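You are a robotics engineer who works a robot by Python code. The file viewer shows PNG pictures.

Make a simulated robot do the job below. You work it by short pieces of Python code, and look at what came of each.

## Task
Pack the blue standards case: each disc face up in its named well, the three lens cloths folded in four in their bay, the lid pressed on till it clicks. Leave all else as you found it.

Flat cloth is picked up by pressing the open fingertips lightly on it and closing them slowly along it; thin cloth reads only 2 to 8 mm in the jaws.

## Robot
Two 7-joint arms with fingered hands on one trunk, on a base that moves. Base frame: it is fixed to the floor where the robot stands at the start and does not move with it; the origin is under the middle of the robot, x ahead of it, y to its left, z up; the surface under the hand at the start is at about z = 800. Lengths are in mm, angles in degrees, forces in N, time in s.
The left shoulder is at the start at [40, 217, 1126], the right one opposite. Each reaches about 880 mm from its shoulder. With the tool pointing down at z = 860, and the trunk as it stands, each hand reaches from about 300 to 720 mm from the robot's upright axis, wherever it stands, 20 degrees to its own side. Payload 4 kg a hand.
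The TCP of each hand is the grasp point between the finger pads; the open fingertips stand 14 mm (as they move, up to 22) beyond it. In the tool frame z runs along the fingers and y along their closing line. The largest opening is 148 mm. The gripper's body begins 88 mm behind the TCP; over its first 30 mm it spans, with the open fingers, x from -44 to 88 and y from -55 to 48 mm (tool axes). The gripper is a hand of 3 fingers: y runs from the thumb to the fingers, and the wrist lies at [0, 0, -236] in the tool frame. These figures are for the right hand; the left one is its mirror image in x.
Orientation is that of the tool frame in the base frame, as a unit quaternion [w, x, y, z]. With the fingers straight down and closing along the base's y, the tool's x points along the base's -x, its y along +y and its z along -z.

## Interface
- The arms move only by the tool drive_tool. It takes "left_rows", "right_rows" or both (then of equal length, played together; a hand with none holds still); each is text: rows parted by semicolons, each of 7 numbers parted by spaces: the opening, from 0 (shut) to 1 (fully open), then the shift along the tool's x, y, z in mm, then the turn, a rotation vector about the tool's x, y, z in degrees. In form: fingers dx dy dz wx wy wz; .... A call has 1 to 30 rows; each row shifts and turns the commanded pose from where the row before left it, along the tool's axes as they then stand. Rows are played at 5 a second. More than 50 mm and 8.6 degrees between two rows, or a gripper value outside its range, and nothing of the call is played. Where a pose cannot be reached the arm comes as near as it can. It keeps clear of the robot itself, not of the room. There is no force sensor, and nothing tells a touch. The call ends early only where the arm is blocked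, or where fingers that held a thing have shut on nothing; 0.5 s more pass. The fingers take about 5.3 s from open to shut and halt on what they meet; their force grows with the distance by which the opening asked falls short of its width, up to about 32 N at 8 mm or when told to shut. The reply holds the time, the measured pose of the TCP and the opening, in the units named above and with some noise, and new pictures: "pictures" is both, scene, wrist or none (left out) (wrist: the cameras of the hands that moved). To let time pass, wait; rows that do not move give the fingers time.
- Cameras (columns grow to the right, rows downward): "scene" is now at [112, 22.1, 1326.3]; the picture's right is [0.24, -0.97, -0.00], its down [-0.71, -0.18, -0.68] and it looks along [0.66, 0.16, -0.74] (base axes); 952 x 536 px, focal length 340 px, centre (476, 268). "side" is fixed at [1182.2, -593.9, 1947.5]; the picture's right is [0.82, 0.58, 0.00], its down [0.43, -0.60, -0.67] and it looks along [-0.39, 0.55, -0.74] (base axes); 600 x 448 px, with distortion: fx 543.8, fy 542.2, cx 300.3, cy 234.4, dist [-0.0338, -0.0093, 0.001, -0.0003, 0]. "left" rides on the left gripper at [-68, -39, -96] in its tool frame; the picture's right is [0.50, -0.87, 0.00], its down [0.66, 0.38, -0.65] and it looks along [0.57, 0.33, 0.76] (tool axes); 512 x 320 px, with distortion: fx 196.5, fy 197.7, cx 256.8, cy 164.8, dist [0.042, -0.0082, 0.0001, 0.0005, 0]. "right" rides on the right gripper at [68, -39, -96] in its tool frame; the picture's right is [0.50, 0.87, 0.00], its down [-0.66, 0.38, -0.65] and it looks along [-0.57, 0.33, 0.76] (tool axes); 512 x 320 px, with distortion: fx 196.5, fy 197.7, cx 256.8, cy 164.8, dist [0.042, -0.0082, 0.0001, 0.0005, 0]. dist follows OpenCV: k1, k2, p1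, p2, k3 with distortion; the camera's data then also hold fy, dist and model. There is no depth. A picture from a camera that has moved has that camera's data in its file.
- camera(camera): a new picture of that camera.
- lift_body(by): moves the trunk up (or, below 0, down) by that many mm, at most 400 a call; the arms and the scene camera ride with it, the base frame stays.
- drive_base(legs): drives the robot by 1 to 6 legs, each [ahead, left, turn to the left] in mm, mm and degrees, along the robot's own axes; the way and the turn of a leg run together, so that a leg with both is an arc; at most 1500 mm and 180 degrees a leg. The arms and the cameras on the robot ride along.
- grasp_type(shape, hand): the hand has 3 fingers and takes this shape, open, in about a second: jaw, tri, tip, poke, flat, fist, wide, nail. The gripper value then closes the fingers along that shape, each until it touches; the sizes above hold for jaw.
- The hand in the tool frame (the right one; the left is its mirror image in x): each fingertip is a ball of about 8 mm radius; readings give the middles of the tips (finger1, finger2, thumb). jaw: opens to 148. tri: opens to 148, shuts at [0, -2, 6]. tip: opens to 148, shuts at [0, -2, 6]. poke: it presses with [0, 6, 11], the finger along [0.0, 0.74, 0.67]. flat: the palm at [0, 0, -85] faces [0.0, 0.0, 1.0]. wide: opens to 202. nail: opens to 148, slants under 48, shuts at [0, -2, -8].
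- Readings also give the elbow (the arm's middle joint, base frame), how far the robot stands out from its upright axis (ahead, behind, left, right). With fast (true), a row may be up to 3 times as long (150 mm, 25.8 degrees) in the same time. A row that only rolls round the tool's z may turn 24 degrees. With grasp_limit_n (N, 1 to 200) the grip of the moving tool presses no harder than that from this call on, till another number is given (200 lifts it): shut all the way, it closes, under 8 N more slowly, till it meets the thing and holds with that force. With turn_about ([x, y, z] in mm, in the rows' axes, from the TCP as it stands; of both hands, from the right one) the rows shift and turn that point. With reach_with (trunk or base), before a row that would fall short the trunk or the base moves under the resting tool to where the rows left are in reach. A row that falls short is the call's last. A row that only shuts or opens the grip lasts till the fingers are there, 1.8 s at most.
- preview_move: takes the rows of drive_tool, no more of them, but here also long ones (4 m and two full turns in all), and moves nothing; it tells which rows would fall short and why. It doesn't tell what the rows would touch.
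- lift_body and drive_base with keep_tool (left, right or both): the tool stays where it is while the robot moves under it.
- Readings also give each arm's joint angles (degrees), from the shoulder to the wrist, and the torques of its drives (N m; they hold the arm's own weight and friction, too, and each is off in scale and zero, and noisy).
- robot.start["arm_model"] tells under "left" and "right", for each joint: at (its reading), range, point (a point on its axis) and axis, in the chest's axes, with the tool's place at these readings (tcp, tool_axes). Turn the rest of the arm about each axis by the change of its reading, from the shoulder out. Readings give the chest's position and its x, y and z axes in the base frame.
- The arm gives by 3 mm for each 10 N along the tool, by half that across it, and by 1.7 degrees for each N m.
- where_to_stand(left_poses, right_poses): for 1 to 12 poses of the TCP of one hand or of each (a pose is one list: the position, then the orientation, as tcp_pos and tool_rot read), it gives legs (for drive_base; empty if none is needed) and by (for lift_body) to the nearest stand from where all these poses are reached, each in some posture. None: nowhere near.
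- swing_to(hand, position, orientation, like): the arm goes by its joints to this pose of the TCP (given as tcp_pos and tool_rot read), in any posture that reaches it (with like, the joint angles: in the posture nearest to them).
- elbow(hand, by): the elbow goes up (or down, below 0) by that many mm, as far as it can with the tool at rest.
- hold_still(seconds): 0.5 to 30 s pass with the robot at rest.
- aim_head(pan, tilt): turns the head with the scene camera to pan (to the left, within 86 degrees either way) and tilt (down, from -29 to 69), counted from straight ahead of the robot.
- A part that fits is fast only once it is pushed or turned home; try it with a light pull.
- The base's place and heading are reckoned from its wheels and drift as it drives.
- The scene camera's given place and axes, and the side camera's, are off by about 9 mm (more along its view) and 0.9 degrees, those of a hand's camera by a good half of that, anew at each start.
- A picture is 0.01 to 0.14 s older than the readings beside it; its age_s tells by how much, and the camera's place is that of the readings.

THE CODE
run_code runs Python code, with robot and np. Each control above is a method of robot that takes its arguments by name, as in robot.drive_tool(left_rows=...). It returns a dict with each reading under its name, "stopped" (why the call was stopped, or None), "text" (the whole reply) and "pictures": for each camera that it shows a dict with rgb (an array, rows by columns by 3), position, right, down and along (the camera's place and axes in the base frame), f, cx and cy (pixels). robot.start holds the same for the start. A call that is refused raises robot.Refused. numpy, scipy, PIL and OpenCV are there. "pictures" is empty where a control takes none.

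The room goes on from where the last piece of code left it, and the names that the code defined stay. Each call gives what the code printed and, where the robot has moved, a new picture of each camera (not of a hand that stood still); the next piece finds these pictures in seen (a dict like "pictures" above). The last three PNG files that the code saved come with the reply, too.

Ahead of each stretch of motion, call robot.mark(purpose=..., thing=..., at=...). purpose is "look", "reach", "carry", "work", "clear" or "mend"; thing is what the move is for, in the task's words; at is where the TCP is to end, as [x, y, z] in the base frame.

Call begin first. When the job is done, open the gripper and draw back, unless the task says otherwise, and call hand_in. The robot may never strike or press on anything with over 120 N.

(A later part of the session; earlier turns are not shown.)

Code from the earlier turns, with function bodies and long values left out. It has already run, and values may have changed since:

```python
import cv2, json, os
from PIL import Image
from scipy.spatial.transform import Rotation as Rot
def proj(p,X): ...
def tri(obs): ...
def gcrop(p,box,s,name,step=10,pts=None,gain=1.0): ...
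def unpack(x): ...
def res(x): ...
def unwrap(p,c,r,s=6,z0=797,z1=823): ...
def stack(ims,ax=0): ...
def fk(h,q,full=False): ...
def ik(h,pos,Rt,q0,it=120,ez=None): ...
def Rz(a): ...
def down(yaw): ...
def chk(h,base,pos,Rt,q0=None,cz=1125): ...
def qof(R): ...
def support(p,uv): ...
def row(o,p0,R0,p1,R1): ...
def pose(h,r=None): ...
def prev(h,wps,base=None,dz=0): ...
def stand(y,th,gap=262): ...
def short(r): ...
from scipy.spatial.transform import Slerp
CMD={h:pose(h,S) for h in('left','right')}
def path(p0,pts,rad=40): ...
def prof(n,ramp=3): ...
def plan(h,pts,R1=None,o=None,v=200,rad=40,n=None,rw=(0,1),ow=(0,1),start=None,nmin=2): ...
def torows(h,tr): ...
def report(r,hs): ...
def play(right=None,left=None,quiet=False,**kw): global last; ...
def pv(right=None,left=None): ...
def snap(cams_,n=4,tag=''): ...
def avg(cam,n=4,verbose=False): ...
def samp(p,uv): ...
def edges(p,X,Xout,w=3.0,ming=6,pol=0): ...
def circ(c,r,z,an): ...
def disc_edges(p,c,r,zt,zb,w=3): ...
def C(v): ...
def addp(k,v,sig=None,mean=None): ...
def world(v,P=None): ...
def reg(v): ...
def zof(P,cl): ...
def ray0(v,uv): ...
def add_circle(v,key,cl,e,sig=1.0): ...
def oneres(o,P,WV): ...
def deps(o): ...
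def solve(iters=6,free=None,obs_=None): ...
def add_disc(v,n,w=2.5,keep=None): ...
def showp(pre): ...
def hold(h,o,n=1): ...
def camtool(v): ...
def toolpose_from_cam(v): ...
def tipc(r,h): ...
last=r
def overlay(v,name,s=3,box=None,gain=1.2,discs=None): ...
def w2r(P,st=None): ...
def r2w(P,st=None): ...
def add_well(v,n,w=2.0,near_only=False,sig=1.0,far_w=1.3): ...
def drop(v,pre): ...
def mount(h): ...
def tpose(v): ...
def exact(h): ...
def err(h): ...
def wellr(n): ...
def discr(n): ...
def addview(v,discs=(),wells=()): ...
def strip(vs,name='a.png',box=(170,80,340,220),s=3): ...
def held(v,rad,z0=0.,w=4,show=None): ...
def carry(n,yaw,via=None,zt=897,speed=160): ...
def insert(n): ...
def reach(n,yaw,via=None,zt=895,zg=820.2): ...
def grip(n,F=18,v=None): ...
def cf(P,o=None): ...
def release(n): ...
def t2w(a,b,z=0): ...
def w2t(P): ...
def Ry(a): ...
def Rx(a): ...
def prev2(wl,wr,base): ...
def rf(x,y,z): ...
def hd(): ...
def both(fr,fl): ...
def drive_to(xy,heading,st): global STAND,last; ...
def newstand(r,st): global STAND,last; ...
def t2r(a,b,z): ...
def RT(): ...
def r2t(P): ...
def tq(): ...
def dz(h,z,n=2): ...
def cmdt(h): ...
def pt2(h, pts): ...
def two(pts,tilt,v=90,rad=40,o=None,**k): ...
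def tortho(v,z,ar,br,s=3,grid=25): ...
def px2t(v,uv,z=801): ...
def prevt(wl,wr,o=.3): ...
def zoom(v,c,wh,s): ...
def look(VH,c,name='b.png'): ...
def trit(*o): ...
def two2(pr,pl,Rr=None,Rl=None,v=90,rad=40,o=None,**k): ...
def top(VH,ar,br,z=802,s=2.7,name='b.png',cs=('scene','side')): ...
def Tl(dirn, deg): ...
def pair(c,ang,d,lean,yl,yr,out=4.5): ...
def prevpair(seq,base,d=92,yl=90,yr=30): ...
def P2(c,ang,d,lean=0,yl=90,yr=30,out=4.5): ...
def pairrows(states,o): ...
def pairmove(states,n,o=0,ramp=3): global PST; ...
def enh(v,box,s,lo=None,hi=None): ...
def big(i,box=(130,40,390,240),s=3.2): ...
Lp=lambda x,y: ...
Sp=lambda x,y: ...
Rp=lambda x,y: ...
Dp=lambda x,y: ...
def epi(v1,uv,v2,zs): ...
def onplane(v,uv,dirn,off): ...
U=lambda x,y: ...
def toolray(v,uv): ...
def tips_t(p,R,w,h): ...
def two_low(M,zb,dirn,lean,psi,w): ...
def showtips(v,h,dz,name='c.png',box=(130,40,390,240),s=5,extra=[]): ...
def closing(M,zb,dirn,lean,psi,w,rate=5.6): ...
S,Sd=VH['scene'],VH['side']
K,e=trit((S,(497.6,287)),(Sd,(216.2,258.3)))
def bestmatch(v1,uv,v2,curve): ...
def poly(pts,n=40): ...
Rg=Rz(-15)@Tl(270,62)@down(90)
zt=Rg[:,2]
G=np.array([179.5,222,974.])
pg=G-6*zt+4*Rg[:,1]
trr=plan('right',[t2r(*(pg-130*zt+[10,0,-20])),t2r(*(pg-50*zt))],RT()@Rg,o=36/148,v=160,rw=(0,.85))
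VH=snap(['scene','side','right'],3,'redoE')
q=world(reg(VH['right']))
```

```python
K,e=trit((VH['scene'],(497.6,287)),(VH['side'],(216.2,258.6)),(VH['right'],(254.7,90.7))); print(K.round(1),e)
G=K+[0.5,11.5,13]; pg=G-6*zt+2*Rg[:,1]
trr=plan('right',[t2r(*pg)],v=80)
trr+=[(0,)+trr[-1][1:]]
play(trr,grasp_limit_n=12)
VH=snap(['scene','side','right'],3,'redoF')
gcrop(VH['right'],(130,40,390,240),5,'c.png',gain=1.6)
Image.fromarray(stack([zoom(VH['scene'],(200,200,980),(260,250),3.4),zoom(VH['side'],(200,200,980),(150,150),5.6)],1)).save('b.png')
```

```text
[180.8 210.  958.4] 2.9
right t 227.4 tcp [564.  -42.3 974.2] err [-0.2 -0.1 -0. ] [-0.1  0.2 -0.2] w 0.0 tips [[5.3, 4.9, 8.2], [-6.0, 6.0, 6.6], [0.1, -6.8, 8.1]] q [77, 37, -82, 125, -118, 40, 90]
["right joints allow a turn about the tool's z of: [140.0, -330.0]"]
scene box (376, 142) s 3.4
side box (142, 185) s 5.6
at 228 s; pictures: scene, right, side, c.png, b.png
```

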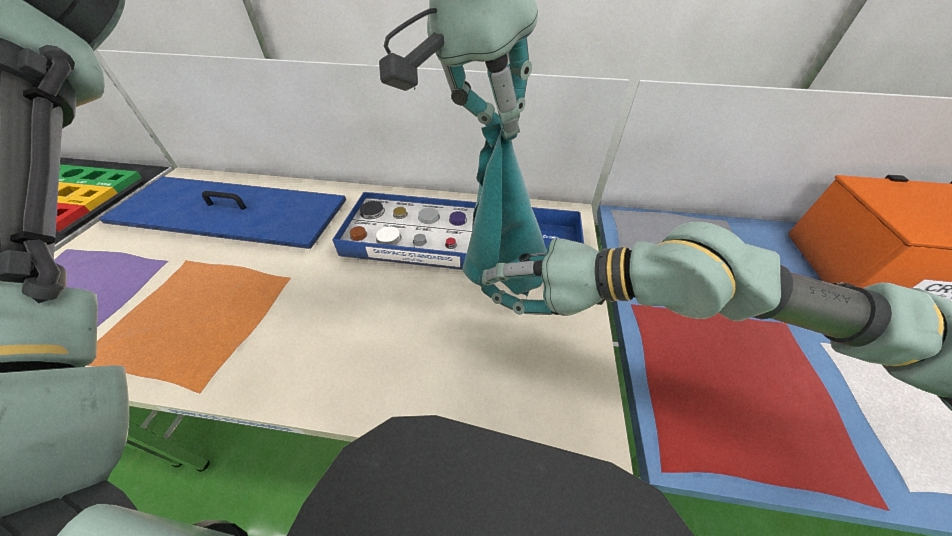

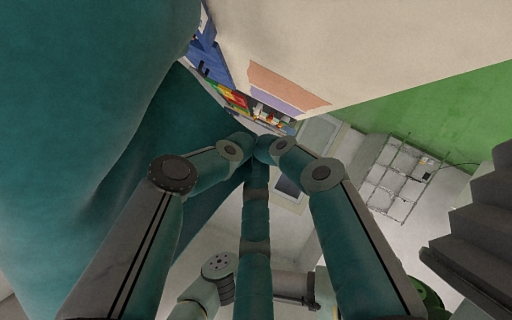

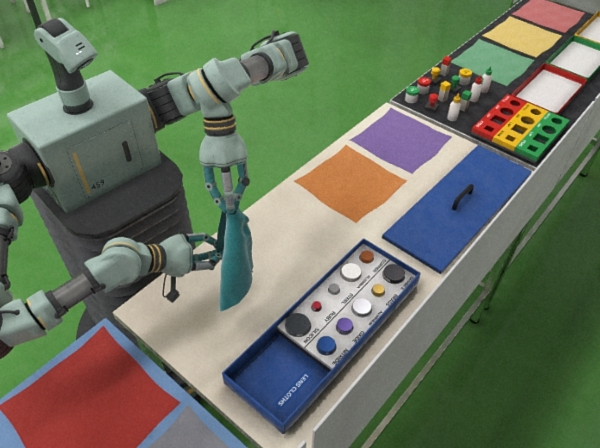

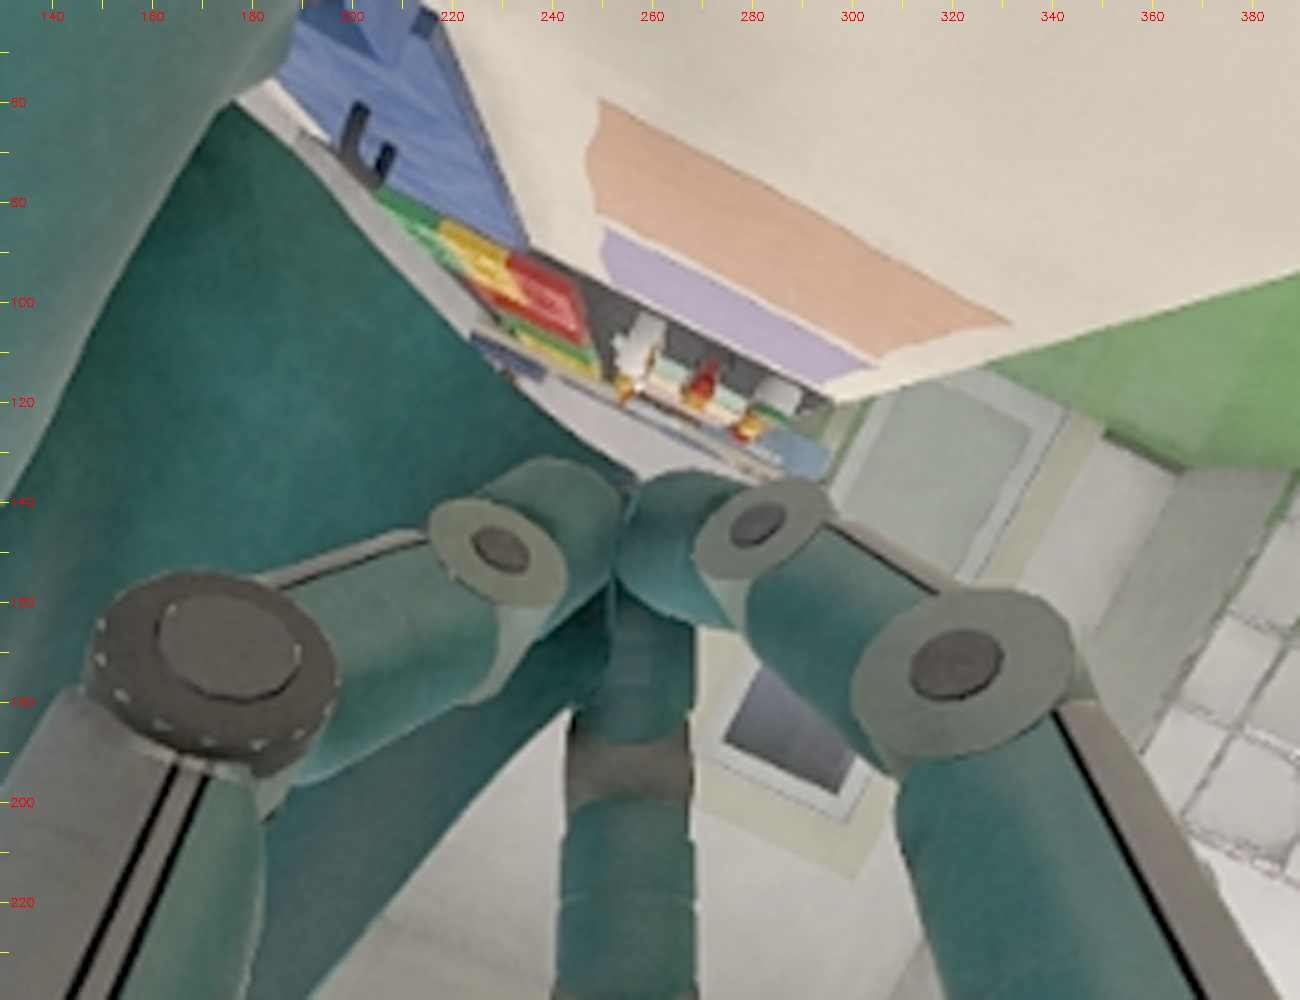

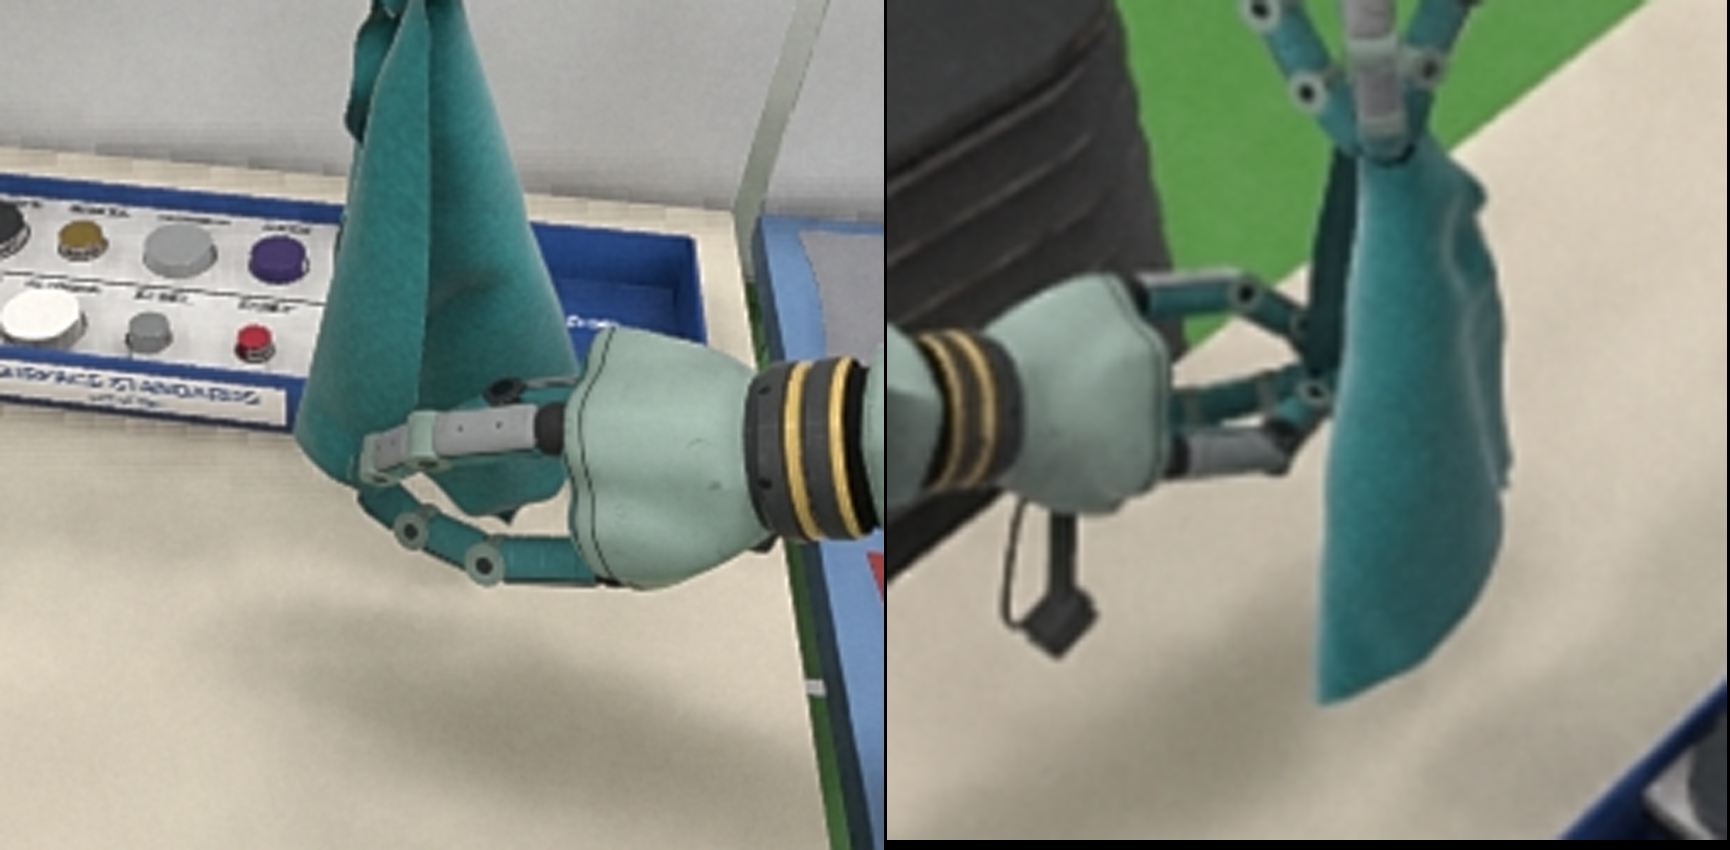

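```python
pl0=cmdt('left'); pr0=cmdt('right'); Rl0=RT().T@CMD['left'][1]; Rr0=RT().T@CMD['right'][1]
pl1=np.array([122,298,1078.]); pr1=np.array([122,98,1078.])
Rl1=Tl(150,12)@down(171); Rr1=Tl(240,16)@down(90)
def arcpair(pl0,pr0,pl1,pr1,Rl0,Rr0,Rl1,Rr1,n,o=0):
    c0,c1=(pl0+pr0)/2,(pl1+pr1)/2; u0,u1=pl0-pr0,pl1-pr1; d0,d1=np.linalg.norm(u0),np.linalg.norm(u1)
    ax=np.cross(u0,u1); ang=np.arctan2(np.linalg.norm(ax),u0@u1); ax=ax/max(np.linalg.norm(ax),1e-9)
    sl=Slerp([0,1],Rot.from_matrix([Rl0,Rl1])); sr=Slerp([0,1],Rot.from_matrix([Rr0,Rr1])); tr=[];tl=[]
    for t in prof(n):
        t=min(t,1); u=Rot.from_rotvec(ax*ang*t).apply(u0/d0)*(d0+(d1-d0)*t-14*np.sin(np.pi*t)); c=c0+(c1-c0)*t
        tl.append((o,t2r(*(c+u/2)),RT()@sl(t).as_matrix())); tr.append((o,t2r(*(c-u/2)),RT()@sr(t).as_matrix()))
    return tr,tl
trr,trl=arcpair(pl0,pr0,pl1,pr1,Rl0,Rr0,Rl1,Rr1,13)
print(pv(trr,trl))
print(prevt([(pl1,Rl1),((275,298,918),Rl1),((150,298,818),Tl(160,20)@down(171))],[(pr1,Rr1),((275,98,918),Rr1),((150,98,818),Tl(200,25)@down(90))]))
robot.mark(purpose='mend',thing='teal lens cloth',at=[float(x) for x in t2r(*pr1)])
play(trr,trl)
VH=snap(['scene','side','left','right'],1,'redoG')
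Image.fromarray(stack([zoom(VH['scene'],(122,200,960),(360,400),2.4),zoom(VH['side'],(122,200,980),(190,190),5)],1)).save('b.png')
```

```text
every row is in reach
['every row is in reach']
right t 231.9 tcp [ 497.4 -154.7 1078.7] err [-0.2  0.8  0.7] [ 0.2 -0.   0.1] w 0.0 tips [[5.3, 4.9, 8.2], [-6.0, 6.0, 6.6], [0.1, -6.8, 8.1]] q [121, 34, -91, 122, -92, 90, 56]
left t 231.9 tcp [ 515.2   43.9 1077.6] err [-0.6  0.2 -0.4] [-0.3  0.1 -0. ] w 0.0 tips [[-5.8, 6.3, 7.8], [4.3, 1.7, 7.1], [-0.5, -7.4, 7.0]] q [121, 42, -86, 131, -101, 106, 144]
["left joints allow a turn about the tool's z of: [310.0, -30.0]", "right joints allow a turn about the tool's z of: [120.0, -220.0]"]
scene box (320, 120) s 2.4
side box (99, 148) s 5
at 232 s; pictures: scene, right, left, side, b.png
```

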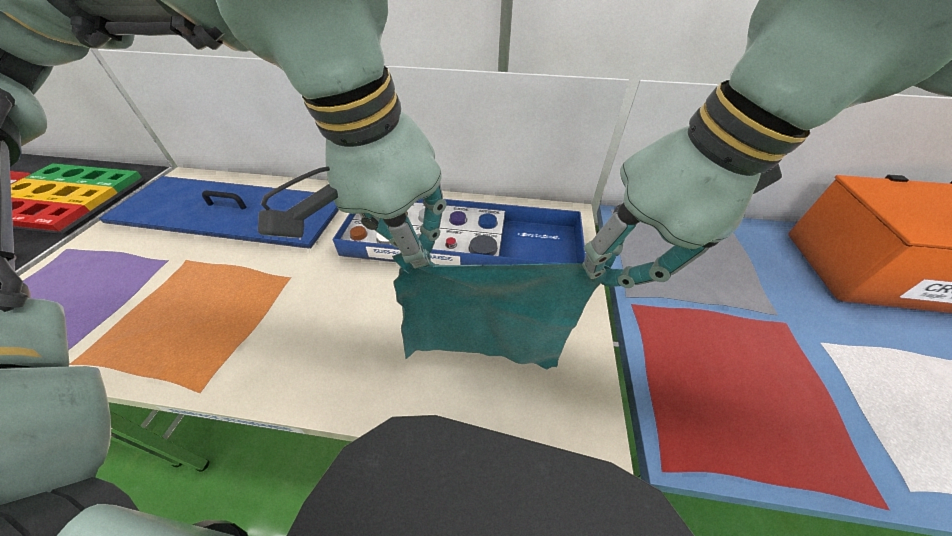

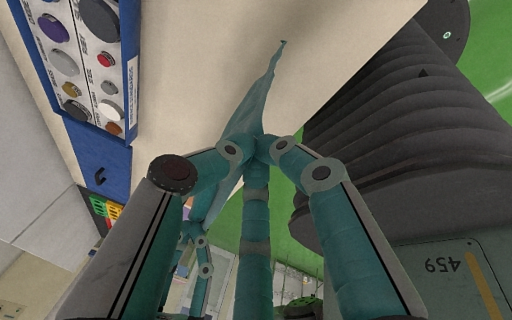

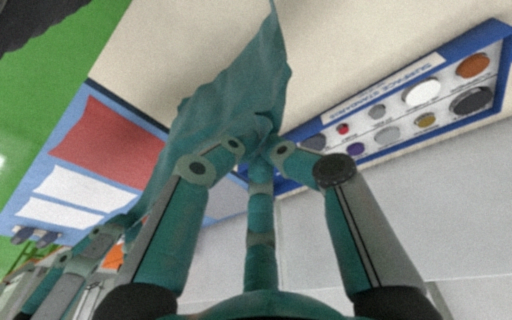

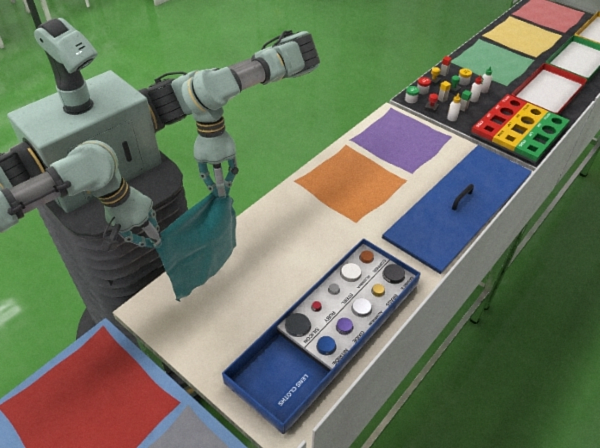

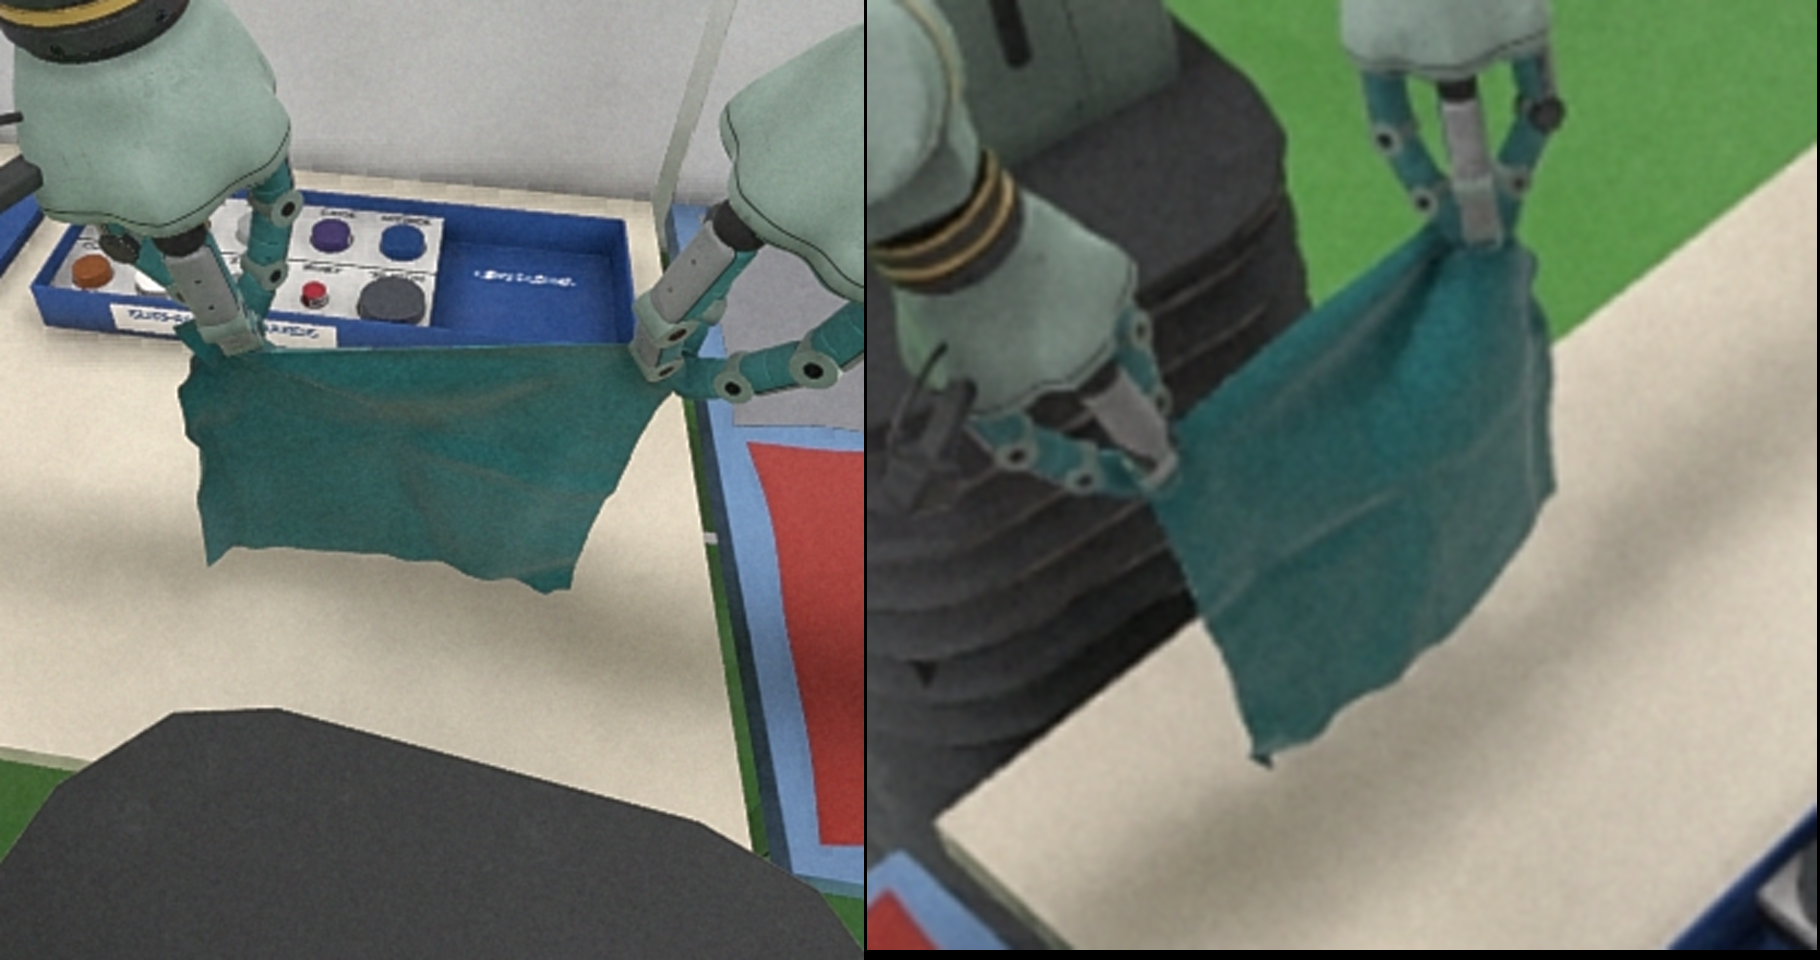

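```python
VH=snap(['scene','side','left','right'],3,'redoH')
gcrop(VH['scene'],(380,240,620,380),6,'a.png',gain=1.5)
gcrop(VH['side'],(145,180,250,310),8,'b.png',gain=1.5)
Image.fromarray(stack([cv2.resize(VH[c]['rgb'][0:230,130:390],None,fx=3.5,fy=3.5,interpolation=cv2.INTER_CUBIC) for c in('left','right')],1)).save('c.png')
```

```text
at 233 s; pictures: a.png, b.png, c.png
```

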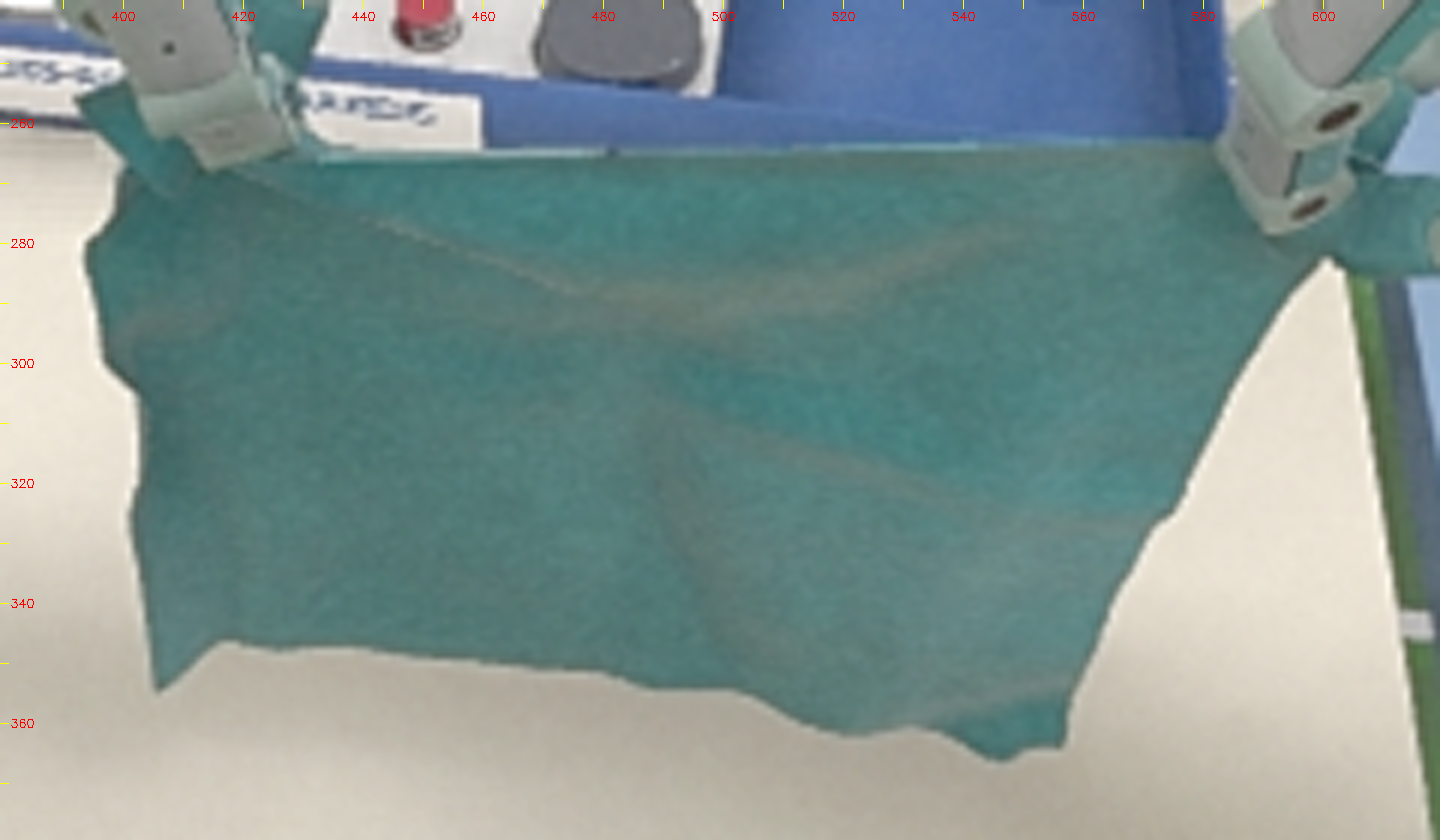

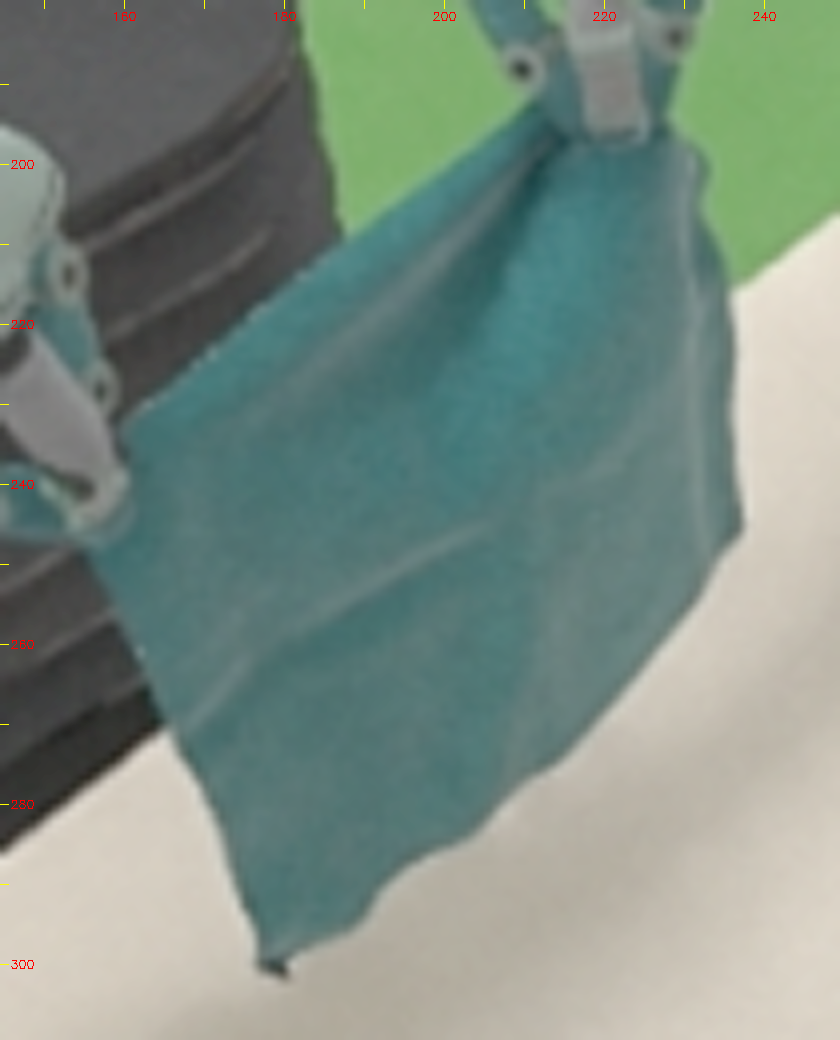

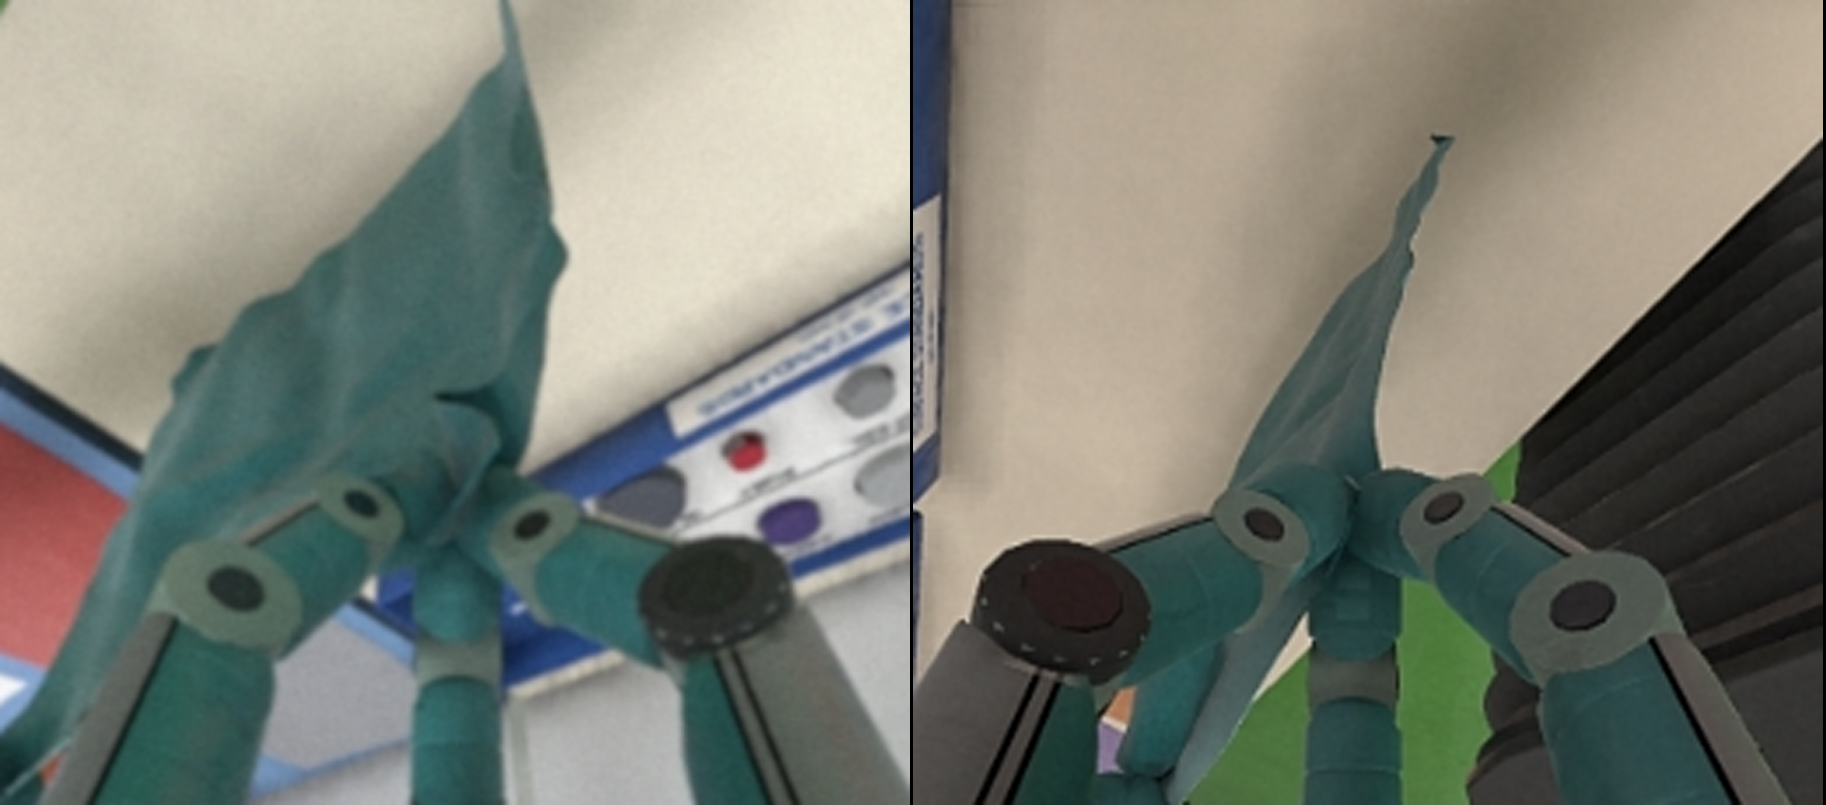

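```python
S,Sd=VH['scene'],VH['side']
print('BL',trit((S,(405.7,354.5)),(Sd,(237.3,245))))
print('BR',trit((S,(556.5,364)),(Sd,(180,301))),trit((S,(546,366)),(Sd,(176.5,300))))
hemS=poly([(405.7,354.5),(416,346.5),(440,347.5),(480,351.5),(503,355),(520,362),(532,360.5),(546,366),(556.5,364)])
for uv in((232,254),(224,264),(214,274),(203,284),(194,289),(186,296)): print(bestmatch(Sd,uv,S,hemS))
print('midL',bestmatch(Sd,(236.3,222),S,poly([(398,268),(394,281),(397,299),(402.5,305),(401.5,325),(405.7,354.5)])))
print('ear',trit((S,(392,256)),(VH['left'],(130+438/3.5,397/3.5))),trit((S,(408,272.5)),(VH['left'],(130+438/3.5,397/3.5))))
for h in('left','right'):
    pp,RR=tpose(VH[h]); print(h,np.round([r2t(x) for x in np.array(last[h+'_fingertips'])@RR.T+pp],1).mean(0))
```

```text
BL (array([112.5, 338. , 849.1]), np.float64(1.9))
BR (array([133.7, 112.1, 849.8]), np.float64(2.6)) (array([125.9, 118.8, 845.9]), np.float64(3.1))
(array([128.7, 300.1, 856. ]), np.float64(0.1))
(array([133.7, 265.9, 850.8]), np.float64(0.1))
(array([136.5, 227.4, 848.6]), np.float64(0.1))
(array([136.9, 189.3, 845.7]), np.float64(0.0))
(array([130.4, 164.8, 844.1]), np.float64(0.0))
(array([132.3, 137.2, 845.4]), np.float64(0.0))
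midL (array([119.2, 334.8, 942.6]), np.float64(0.0))
ear (array([  92.2,  317.7, 1082.1]), np.float64(11.0)) (array([ 104.5,  306.5, 1052.9]), np.float64(0.8))
left [ 120.8  298.  1070.3]
right [ 122.8  100.3 1071.1]
at 233 s; pictures: none, as the robot has not moved
```

```python
robot.mark(purpose='work',thing='teal lens cloth',at=[float(x) for x in t2r(148,98,820)])
W=[(124,1036),(165,1008),(262,922)]
trr,trl=two2([(a,97,z) for a,z in W],[(a,299,z) for a,z in W],o=0,v=110,rad=30)
print(len(trr),pv(trr,trl)); play(trr,trl)
VH=snap(['scene','side','left','right'],3,'redoI')
top(VH,(80,330),(60,380),z=802,s=2.7,name='b.png')
Image.fromarray(stack([cv2.resize(VH[c]['rgb'],None,fx=1.7,fy=1.7,interpolation=cv2.INTER_CUBIC) for c in('left','right')],1)).save('c.png')
```

```text
13 every row is in reach
right t 235.8 tcp [ 636.5 -169.4  922.4] err [-0.4 -0.2  0.4] [0.2 0.2 0.1] w 0.0 tips [[5.3, 4.9, 8.2], [-6.0, 6.0, 6.6], [0.1, -6.8, 8.1]] q [102, 27, -103, 100, -104, 76, 44]
left t 235.8 tcp [655.2  32.1 922.6] err [-0.1  0.1  0.6] [-0.3  0.1 -0. ] w 0.0 tips [[-5.4, 5.6, 8.4], [3.7, 2.9, 7.0], [-0.5, -7.4, 7.0]] q [102, 40, -100, 113, -119, 90, 133]
["left joints allow a turn about the tool's z of: [310.0, -70.0]", "right joints allow a turn about the tool's z of: [160.0, -210.0]"]
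at 236 s; pictures: scene, right, left, side, b.png, c.png
```

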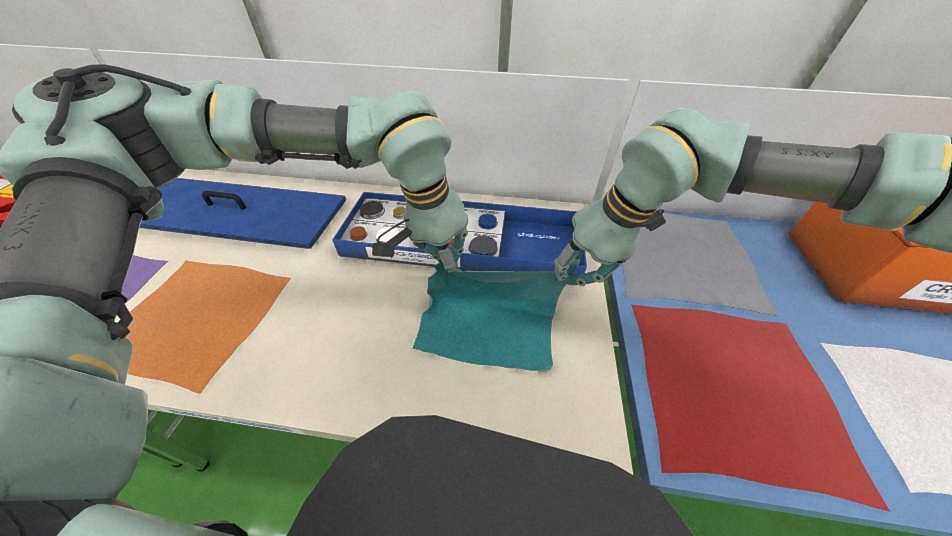

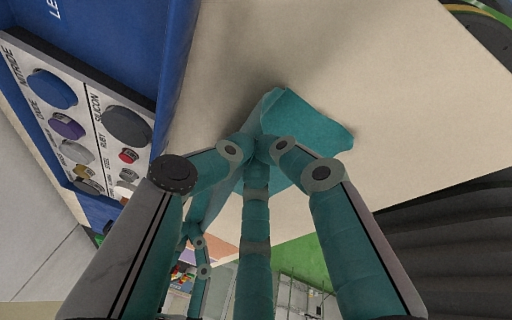

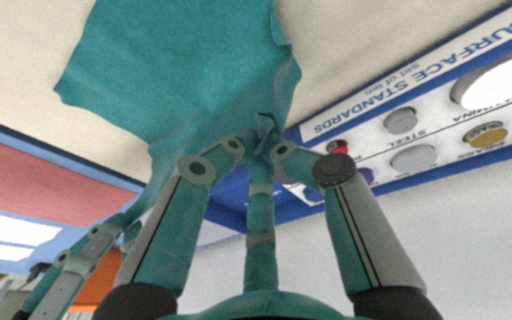

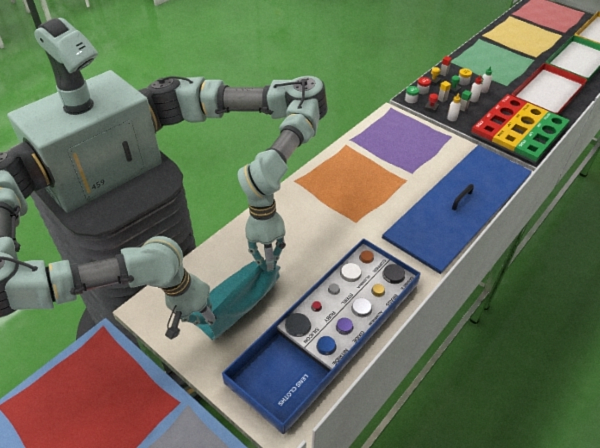

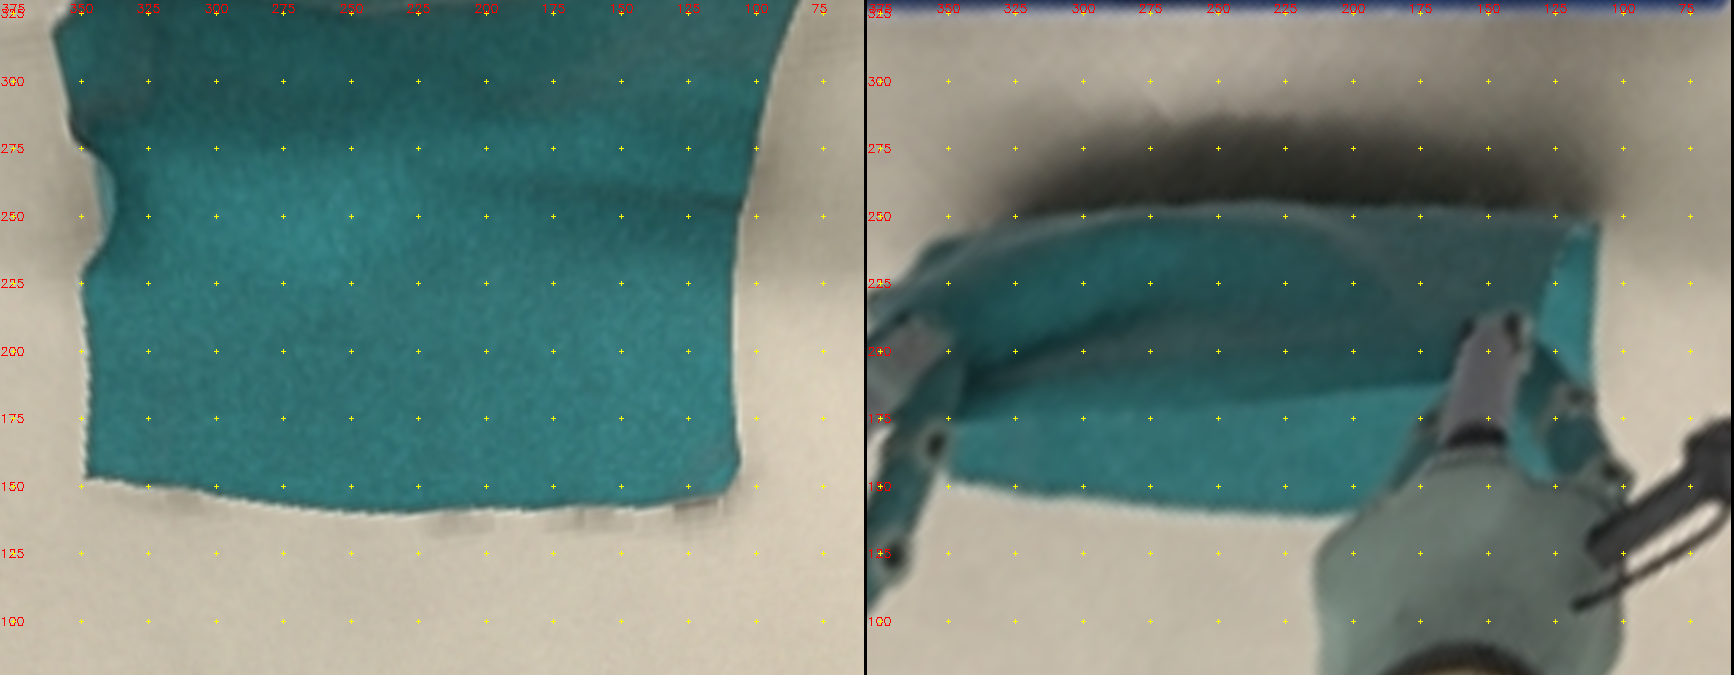

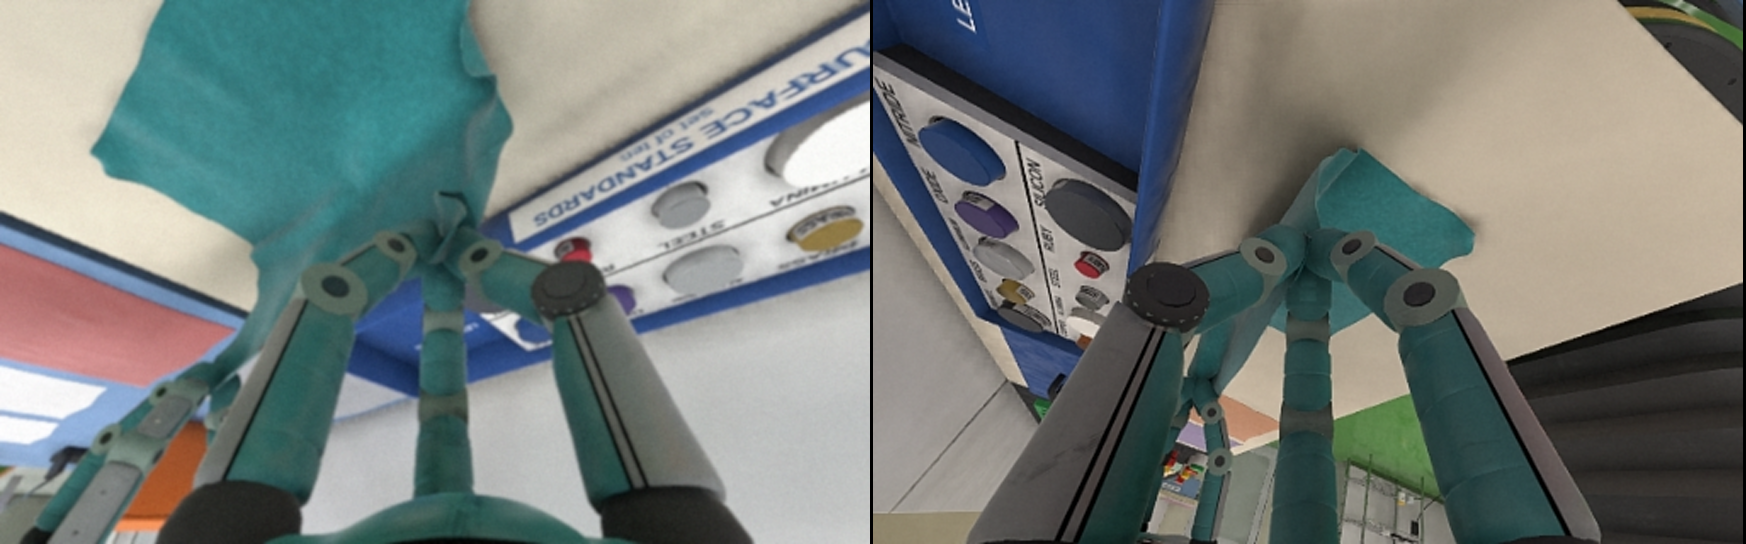

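```python
Ml=(163,316)
plf,Rlf=two_low(Ml,806,141,10,171,0)
Rrf=Tl(200,22)@down(90); prf=np.array([152,115,827.])-6*Rrf[:,2]-[0,0,12]
print(plf,prf)
trr,trl=two2([(222,105,908),(172,112,858),tuple(prf)],[(226,306,908),(180,314,858),tuple(plf)],Rr=Rrf,Rl=Rlf,o=0,v=100,rad=50)
dd=[np.linalg.norm((a[1]+6*a[2][:,2])-(b[1]+6*b[2][:,2])) for a,b in zip(trr,trl)]; print(np.round(dd))
print(len(trr),pv(trr,trl)); play(trr,trl)
VH=snap(['scene','side','left','right'],3,'redoJ')
top(VH,(80,330),(60,380),z=804,s=2.7,name='b.png')
Image.fromarray(stack([cv2.resize(VH[c]['rgb'],None,fx=1.7,fy=1.7,interpolation=cv2.INTER_CUBIC) for c in('left','right')],1)).save('c.png')
```

```text
[165.3 314.2 821.6] [149.9 114.2 820.6]
[200. 200. 200. 200. 200. 200. 200. 200. 200. 199. 199.]
11 every row is in reach
right t 238.4 tcp [ 526.9 -142.1  821.7] err [ 0.  -0.3  1.1] [0.  0.2 0. ] w 0.0 tips [[5.3, 4.9, 8.2], [-6.0, 6.0, 6.6], [0.1, -6.8, 8.1]] q [96, 22, -115, 132, -148, 82, 89]
left t 238.4 tcp [560.3  55.8 821.7] err [-0.  -0.1  0.1] [-0.3 -0.   0. ] w 0.0 tips [[-5.4, 5.6, 8.4], [4.8, 2.4, 6.6], [-0.5, -7.4, 7.0]] q [91, 45, -106, 131, -133, 86, 152]
["left joints allow a turn about the tool's z of: [350.0, -50.0]", "right joints allow a turn about the tool's z of: [110.0, -300.0]"]
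at 238 s; pictures: scene, right, left, side, b.png, c.png
```

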